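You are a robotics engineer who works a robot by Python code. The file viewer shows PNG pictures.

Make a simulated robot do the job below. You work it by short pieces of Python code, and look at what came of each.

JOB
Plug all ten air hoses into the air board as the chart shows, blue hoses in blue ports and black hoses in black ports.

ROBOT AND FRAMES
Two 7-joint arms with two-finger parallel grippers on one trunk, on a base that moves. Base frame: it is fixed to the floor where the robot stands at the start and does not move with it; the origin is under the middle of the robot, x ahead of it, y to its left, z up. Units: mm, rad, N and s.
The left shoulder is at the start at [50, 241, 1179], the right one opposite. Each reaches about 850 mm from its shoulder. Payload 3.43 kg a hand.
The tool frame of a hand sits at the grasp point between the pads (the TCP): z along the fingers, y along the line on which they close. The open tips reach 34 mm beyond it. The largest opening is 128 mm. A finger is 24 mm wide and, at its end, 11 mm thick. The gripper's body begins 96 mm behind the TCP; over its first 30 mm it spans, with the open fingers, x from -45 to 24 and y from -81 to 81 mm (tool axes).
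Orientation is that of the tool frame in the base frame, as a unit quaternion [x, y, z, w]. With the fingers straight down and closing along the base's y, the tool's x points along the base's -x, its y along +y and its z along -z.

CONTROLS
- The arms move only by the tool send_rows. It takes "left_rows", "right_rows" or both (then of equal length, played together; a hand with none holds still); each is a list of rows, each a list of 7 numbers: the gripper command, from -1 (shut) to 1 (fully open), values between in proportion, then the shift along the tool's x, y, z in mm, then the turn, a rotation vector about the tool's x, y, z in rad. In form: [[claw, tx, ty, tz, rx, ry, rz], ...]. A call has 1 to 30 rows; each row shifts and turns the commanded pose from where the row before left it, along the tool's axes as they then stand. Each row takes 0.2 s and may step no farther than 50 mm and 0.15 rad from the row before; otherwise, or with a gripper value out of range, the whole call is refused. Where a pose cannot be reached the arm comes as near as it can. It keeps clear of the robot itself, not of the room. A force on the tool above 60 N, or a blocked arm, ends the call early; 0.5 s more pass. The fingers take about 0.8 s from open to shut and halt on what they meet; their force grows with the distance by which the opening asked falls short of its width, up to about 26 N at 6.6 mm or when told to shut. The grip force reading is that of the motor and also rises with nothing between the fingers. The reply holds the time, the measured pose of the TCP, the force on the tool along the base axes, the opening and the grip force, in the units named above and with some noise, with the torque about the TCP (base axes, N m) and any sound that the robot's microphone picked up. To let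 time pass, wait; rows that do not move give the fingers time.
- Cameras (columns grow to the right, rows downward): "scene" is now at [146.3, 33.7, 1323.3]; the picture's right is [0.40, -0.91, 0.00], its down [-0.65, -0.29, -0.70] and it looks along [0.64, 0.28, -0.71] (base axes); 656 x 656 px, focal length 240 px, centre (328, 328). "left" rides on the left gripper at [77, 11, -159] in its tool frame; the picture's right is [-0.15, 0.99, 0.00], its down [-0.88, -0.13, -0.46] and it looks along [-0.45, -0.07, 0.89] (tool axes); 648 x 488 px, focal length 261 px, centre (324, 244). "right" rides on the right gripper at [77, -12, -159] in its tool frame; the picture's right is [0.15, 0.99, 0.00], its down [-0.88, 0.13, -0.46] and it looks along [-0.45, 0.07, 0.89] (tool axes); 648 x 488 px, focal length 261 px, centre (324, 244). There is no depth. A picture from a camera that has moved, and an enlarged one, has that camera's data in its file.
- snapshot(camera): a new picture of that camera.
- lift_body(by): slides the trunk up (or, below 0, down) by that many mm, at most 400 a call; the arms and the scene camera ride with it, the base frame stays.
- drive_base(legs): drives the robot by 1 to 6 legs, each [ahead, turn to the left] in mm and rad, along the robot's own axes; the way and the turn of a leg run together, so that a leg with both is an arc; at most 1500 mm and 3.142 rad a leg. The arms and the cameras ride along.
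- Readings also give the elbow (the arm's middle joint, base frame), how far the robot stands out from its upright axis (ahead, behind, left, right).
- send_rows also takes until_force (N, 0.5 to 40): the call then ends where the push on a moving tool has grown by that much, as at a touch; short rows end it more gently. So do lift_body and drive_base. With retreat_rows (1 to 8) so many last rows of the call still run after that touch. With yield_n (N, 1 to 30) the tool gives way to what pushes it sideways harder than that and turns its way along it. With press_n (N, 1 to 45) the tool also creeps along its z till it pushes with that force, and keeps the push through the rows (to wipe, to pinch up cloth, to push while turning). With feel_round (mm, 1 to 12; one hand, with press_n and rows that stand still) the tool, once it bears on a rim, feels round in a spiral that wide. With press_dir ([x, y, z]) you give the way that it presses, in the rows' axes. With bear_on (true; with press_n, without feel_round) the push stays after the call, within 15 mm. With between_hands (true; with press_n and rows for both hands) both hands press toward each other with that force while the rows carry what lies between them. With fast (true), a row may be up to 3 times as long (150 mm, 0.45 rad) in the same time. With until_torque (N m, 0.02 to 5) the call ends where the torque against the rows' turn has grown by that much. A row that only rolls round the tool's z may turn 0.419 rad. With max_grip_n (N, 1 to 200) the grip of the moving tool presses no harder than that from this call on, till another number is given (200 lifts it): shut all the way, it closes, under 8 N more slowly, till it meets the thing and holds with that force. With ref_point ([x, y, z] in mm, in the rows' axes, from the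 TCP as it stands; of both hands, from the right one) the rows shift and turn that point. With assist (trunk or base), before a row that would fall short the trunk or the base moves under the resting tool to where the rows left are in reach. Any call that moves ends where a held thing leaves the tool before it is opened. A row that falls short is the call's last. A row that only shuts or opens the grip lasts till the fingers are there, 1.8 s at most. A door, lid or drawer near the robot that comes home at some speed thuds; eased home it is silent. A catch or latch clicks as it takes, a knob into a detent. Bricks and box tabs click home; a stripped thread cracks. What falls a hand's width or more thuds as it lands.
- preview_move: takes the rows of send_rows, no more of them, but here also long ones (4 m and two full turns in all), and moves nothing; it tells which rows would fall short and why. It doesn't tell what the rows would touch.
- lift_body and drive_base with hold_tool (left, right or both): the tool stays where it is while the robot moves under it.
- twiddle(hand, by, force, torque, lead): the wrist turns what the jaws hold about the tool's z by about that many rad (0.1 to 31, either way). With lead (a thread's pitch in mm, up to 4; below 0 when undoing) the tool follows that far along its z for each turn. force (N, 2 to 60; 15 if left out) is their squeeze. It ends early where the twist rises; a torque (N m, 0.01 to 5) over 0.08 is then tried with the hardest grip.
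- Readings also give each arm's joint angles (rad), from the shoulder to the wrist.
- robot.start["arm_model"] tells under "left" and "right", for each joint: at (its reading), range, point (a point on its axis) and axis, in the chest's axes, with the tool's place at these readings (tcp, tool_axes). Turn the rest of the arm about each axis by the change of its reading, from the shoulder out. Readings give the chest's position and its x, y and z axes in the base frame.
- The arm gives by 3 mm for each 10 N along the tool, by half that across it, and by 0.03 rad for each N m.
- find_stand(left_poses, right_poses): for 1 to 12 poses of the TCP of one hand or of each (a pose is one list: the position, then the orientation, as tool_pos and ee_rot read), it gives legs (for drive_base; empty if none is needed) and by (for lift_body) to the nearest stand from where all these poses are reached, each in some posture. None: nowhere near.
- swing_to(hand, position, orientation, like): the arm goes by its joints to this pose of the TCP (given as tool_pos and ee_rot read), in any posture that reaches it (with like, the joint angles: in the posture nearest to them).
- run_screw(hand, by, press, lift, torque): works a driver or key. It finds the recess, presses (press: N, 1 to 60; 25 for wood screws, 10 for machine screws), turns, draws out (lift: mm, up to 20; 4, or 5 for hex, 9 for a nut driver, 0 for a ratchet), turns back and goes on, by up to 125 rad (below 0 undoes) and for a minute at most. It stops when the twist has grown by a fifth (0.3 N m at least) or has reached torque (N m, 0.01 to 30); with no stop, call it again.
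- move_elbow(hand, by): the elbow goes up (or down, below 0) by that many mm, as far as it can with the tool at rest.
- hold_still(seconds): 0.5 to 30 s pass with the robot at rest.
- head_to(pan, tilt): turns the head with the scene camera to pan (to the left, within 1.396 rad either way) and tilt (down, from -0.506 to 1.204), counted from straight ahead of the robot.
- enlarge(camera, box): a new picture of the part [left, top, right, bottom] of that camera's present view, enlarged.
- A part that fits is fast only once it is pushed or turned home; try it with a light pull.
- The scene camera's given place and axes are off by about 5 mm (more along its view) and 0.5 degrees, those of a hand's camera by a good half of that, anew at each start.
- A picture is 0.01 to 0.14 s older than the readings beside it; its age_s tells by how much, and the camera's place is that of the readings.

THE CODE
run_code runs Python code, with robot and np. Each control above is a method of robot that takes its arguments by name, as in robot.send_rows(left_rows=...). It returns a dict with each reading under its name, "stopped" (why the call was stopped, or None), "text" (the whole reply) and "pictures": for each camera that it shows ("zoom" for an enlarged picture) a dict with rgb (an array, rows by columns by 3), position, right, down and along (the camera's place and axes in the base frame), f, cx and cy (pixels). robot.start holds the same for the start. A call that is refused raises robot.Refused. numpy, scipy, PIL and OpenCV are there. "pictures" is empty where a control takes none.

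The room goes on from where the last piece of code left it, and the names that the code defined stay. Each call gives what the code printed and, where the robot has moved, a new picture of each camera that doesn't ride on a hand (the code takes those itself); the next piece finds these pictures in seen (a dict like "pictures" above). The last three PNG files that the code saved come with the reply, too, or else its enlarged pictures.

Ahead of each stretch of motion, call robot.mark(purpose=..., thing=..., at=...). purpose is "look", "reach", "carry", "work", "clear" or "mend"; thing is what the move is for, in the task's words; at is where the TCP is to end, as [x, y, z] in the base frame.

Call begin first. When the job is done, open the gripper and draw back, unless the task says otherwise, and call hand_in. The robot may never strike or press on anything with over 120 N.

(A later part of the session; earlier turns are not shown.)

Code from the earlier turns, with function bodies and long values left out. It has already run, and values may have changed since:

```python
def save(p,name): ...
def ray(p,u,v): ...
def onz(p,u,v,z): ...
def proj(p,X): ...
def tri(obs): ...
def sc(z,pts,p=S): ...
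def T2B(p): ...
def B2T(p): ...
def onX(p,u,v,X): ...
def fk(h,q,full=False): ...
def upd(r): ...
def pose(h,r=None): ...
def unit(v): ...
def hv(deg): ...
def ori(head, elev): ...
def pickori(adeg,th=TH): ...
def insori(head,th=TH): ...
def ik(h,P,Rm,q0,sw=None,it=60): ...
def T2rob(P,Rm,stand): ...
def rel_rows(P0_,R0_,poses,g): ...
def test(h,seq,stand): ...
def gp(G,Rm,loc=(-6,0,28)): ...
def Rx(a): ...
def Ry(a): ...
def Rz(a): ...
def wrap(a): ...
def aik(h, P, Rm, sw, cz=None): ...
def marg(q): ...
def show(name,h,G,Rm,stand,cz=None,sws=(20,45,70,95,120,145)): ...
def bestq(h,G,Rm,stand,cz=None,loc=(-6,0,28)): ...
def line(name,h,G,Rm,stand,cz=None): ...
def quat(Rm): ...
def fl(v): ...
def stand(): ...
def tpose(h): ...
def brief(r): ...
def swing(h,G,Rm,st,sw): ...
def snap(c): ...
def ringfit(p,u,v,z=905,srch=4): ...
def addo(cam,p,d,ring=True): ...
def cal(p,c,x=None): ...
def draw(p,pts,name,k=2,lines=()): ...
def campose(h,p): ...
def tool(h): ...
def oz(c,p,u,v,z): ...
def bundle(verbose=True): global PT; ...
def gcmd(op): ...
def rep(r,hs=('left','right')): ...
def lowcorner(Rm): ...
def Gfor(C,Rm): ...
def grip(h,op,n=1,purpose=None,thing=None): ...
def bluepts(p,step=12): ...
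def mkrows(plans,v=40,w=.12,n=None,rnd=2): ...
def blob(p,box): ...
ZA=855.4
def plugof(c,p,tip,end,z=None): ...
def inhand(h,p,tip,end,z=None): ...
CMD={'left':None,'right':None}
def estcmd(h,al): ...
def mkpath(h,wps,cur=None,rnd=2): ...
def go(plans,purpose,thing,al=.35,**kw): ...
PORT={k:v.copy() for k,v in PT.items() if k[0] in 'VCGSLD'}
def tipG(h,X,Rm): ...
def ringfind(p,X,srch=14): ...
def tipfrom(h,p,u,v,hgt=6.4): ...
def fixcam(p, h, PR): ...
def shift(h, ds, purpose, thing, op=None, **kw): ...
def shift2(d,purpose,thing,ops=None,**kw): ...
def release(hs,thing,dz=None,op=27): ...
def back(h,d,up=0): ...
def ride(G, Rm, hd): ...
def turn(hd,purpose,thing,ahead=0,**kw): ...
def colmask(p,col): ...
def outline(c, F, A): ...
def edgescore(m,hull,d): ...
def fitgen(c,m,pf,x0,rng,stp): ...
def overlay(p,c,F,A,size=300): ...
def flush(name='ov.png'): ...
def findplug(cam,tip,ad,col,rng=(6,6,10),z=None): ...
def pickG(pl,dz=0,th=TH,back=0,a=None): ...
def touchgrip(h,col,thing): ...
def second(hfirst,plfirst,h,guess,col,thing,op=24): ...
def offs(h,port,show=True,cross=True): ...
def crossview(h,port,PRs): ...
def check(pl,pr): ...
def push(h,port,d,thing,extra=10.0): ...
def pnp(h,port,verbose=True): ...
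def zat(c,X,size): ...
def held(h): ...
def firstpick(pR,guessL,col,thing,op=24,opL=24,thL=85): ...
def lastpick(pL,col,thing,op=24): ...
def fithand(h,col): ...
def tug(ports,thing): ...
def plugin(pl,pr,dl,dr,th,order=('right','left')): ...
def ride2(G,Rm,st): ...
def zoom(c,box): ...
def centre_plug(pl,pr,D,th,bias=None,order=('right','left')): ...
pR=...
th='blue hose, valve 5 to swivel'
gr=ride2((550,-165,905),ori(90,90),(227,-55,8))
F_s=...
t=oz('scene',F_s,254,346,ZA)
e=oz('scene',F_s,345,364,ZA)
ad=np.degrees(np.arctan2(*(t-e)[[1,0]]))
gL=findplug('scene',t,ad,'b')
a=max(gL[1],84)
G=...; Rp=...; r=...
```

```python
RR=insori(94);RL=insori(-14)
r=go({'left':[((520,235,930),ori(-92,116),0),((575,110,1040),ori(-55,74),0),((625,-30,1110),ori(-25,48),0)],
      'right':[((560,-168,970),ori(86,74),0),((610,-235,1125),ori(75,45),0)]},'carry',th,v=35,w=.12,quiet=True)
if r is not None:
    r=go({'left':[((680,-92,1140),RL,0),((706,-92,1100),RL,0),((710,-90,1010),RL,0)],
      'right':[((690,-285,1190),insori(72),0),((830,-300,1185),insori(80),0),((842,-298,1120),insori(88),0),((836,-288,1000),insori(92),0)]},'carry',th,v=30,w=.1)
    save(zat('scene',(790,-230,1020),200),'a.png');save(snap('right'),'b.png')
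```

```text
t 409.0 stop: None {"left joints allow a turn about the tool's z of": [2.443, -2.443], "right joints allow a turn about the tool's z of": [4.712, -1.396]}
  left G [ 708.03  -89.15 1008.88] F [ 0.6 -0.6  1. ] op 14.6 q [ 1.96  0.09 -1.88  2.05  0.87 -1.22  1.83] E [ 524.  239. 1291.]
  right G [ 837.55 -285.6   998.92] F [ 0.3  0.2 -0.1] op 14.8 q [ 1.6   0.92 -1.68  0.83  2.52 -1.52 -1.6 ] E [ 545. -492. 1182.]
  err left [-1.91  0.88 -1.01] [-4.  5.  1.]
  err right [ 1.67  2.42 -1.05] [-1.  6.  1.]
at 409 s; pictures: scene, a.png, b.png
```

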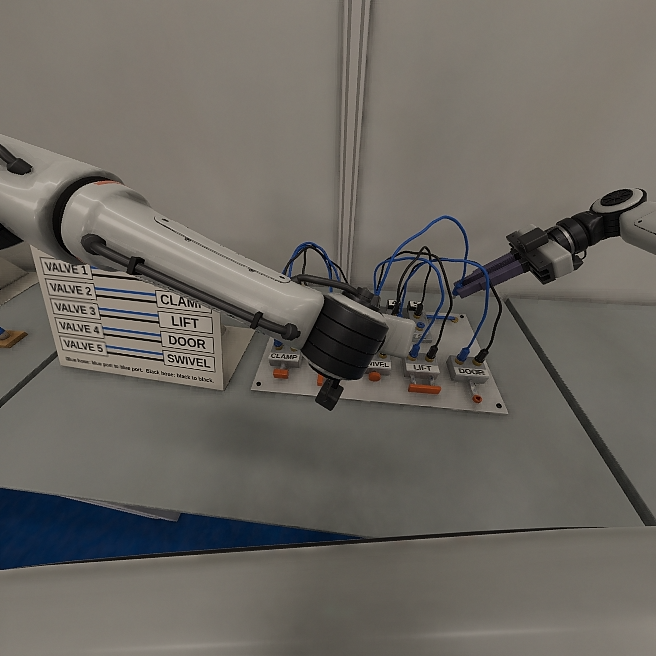

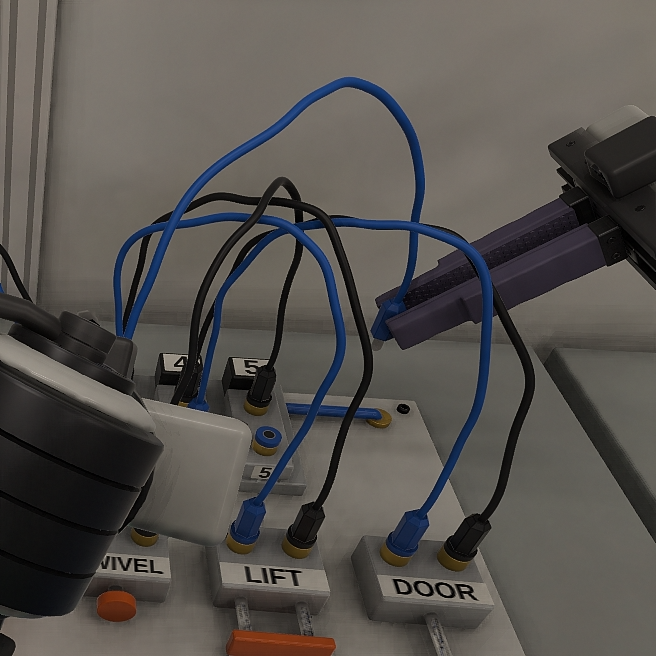

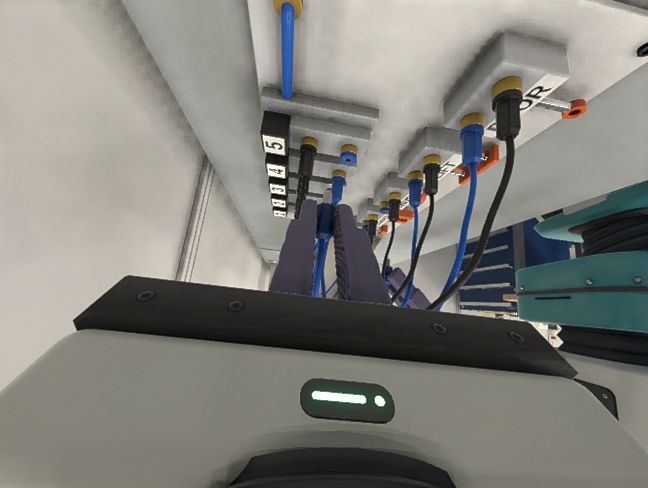

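```python
r=go({'left':[(tipG('left',PORT['Sb']+[-2,0,35],RL),RL,0),(tipG('left',PORT['Sb']+[0,0,8],RL),RL,0)],
      'right':[(tipG('right',PORT['V5b']+[2,-22,28],RR),RR,0),(tipG('right',PORT['V5b']+[-1.5,2,8],RR),RR,0)]},'carry',th,v=18,w=.1)
if r is not None: D=check('Sb','V5b')
```

```text
t 410.7 stop: None {"left joints allow a turn about the tool's z of": [1.396, -2.443], "right joints allow a turn about the tool's z of": [4.712, -1.571]}
  left G [719.29 -93.92 940.31] F [-0.4 -0.4 -0.6] op 14.6 q [ 1.82  0.02 -2.02  1.98  0.68 -1.19  1.92] E [ 539.  222. 1248.]
  right G [ 811.77 -226.26  940.92] F [-0.7 -0.4 -0.5] op 14.8 q [ 1.48  0.95 -1.66  1.09  2.5  -1.3  -1.58] E [ 540. -496. 1155.]
  err left [ 0.14 -0.66 -0.63] [-4.  4. -0.]
  err right [-0.64  0.92  0.86] [4. 0. 2.]
 pnp left ['Sb', 'V5b'] shift [-0.94  0.14 -2.12] sd [1.17 0.22 0.63] res 0.1
 offset left Sb [-1.02 -0.7   5.14] tilt [-0.3 -0.2]
 pnp right ['V5b', 'Sb'] shift [ 2.3  -1.78 -1.67] sd [0.5  1.19 0.71] res 0.3
 offset right V5b [-0.01  1.32  7.31] tilt [-0.   0.2]
at 411 s; pictures: scene, a.png, b.png
```

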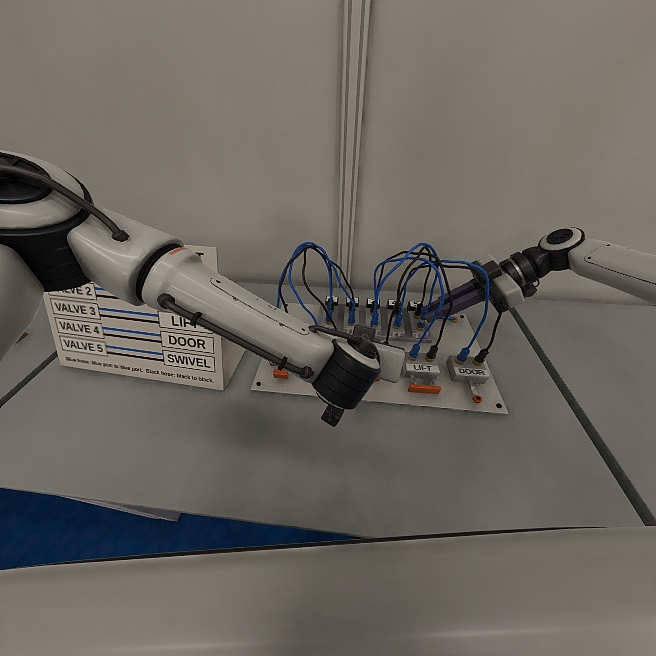

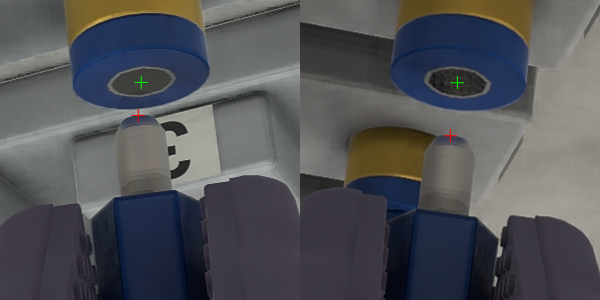

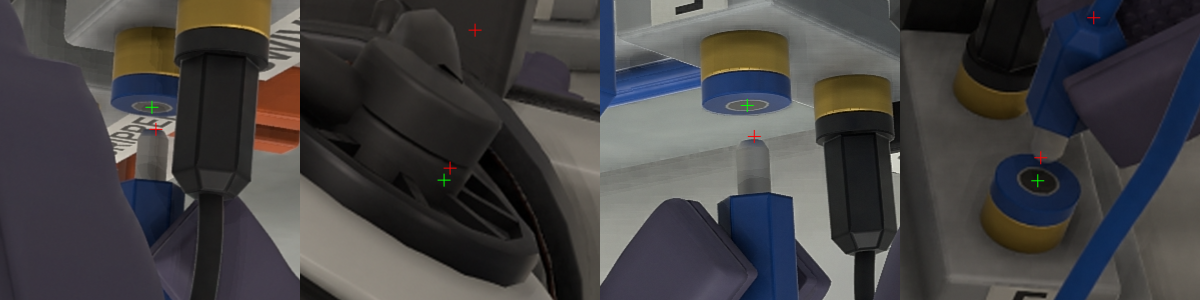

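```python
print(plugin('Sb','V5b',(-.35,-.55,5.2),(0,.7,7.7),th))
save(zat('scene',(790,-230,1000),170),'a.png')
```

```text
push right V5b stop None heard snap F [-1.5 -3.3 15.8]
 pnp right [] shift [0. 0. 0.] sd [1.8 1.8 1.8] res None
 offset right V5b [ -1.26   2.91 -13.93] tilt [0.2 1.1]
push left Sb stop None heard snap F [-3.3  3.3 14.2]
 pnp left [] shift [0. 0. 0.] sd [1.8 1.8 1.8] res None
 offset left Sb [ -0.24   0.53 -11.37] tilt [ 1.  -0.5]
tug left F [-1.8 -0.1 -4.1]
 pnp left [] shift [0. 0. 0.] sd [1.8 1.8 1.8] res None
 offset left Sb [ -0.25   0.16 -11.99] tilt [-0.7 -0.2]
tug right F [ 1.3  3.8 -9.5]
 pnp right [] shift [0. 0. 0.] sd [1.8 1.8 1.8] res None
 offset right V5b [ -2.17   2.79 -14.04] tilt [-0.1 -0.2]
False
at 417 s; pictures: scene, ov.png, a.png
```

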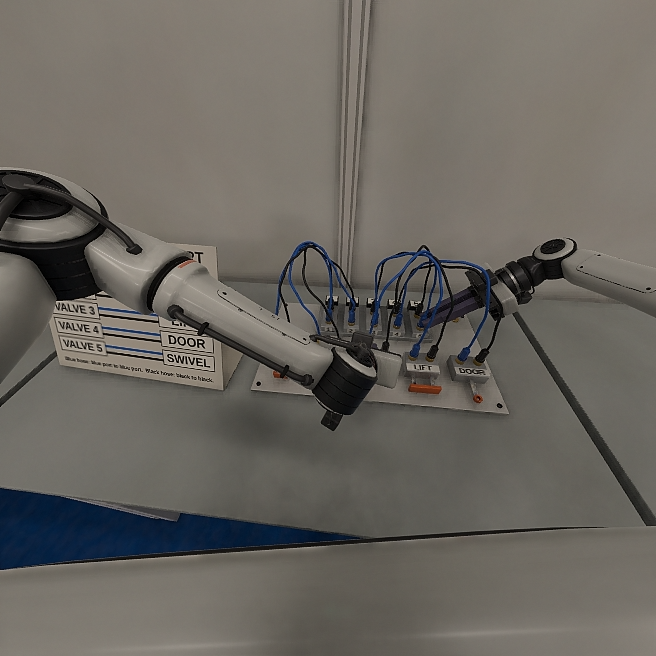

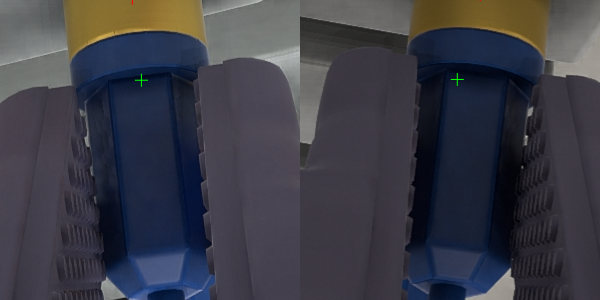

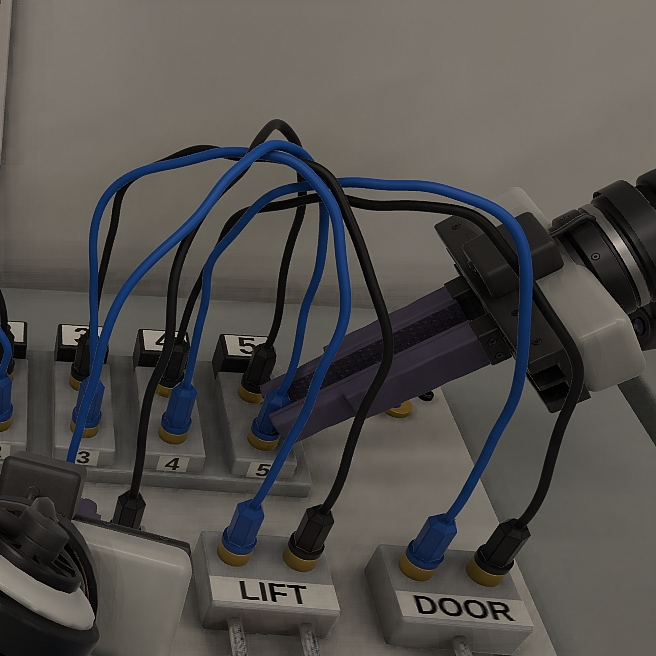

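```python
release(('left','right'),th,{'right':-4.5,'left':-2},op=24)
r=go({'left':[(back('left',55),None,24),((625,-40,1000),ori(-28,50),50),((540,160,1050),ori(-45,65),128)],
      'right':[(back('right',70),None,24),((825,-400,1010),insori(88),30),((770,-490,1050),ori(70,48),90),((680,-520,1070),ori(60,55),128)]},'clear','hands clear of the air board',v=30,w=.11)
save(zoom('scene',[250,225,410,385]),'a.png');save(zoom('scene',[350,230,510,390]),'b.png')
```

```text
released [(23.4, array([-0.7,  0.1,  0. ])), (23.6, array([-0.2, -0.4, -0.6]))]
t 421.5 stop: None {"left joints allow a turn about the tool's z of": [3.142, -2.793], "right joints allow a turn about the tool's z of": [4.014, -1.92]}
  left G [ 541.56  160.06 1050.32] F [-0.2  0.5 -0.2] op 128.0 q [ 2.39  1.25 -1.97  2.43  1.92 -1.21  0.22] E [ 278.  486. 1257.]
  right G [ 678.09 -520.17 1068.94] F [ 1.5 -0.2 -0.6] op 127.5 q [ 1.87  1.74 -1.48  1.47  2.04 -1.67 -1.05] E [ 323. -599. 1167.]
  err left [1.54 0.06 0.31] [-2.  1.  3.]
  err right [-2.11 -0.15 -1.16] [-0. -9. -1.]
at 421 s; pictures: scene, a.png, b.png
```

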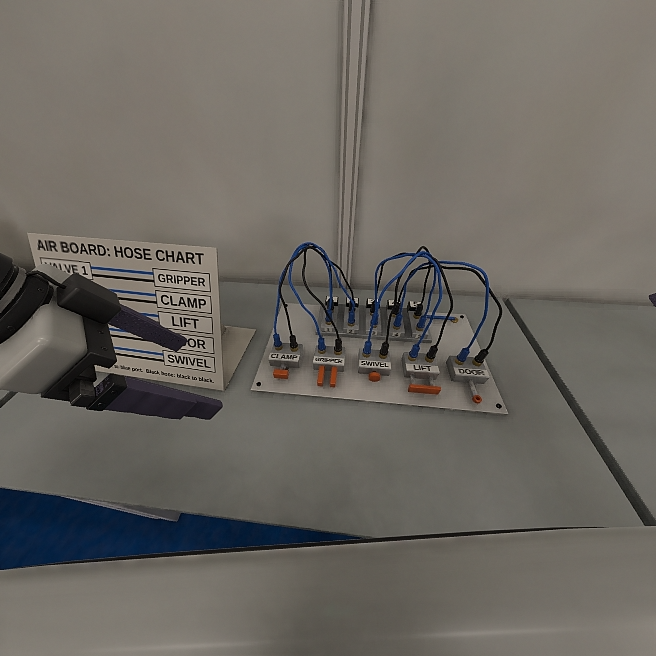

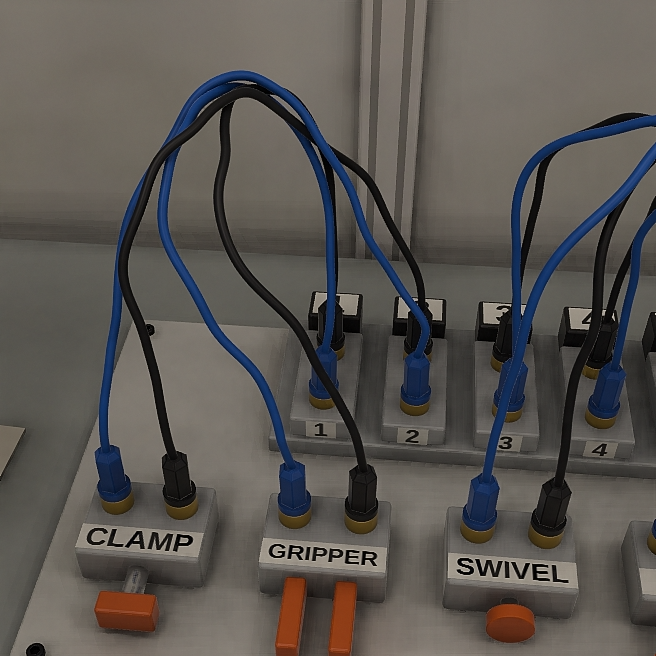

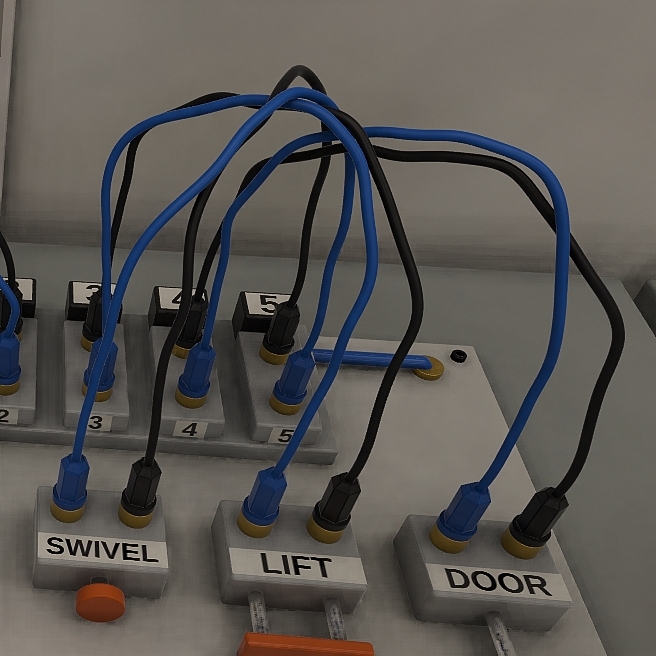

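```python
save(zat('left',(790,-40,915),300),'a.png');save(zat('right',(790,-220,915),280),'b.png')
p=snap('scene');print('chart corner now',oz('scene',p,223.5,390.5,849),'was [617.5 220.2]')
```

```text
chart corner now [615.93 221.67 849.  ] was [617.5 220.2]
at 421 s; pictures: a.png, b.png
```

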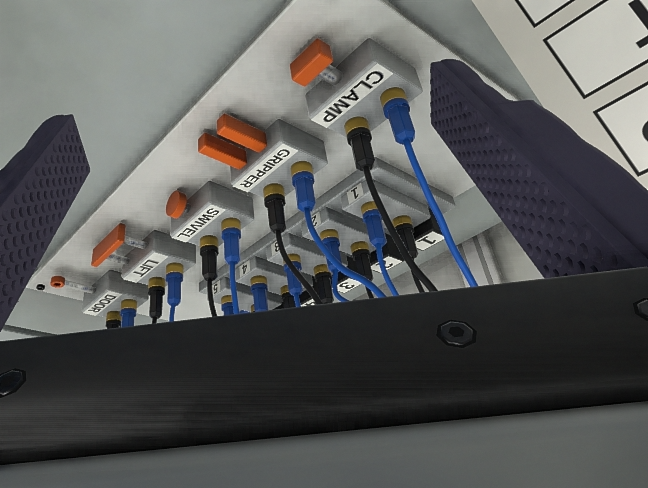

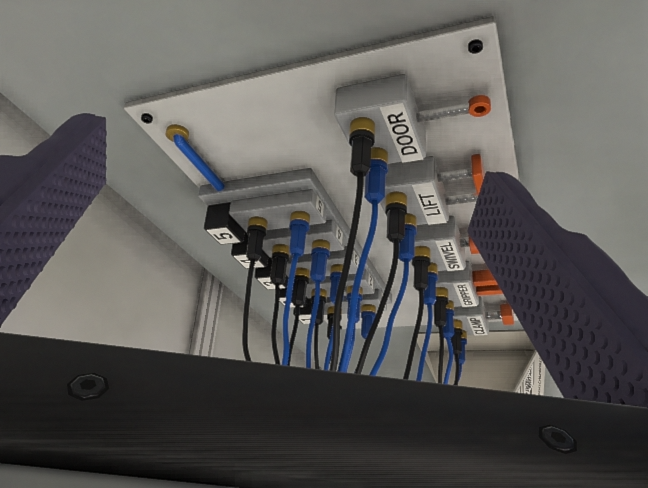

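Request:
hand_in()

```text
Handed in.
```

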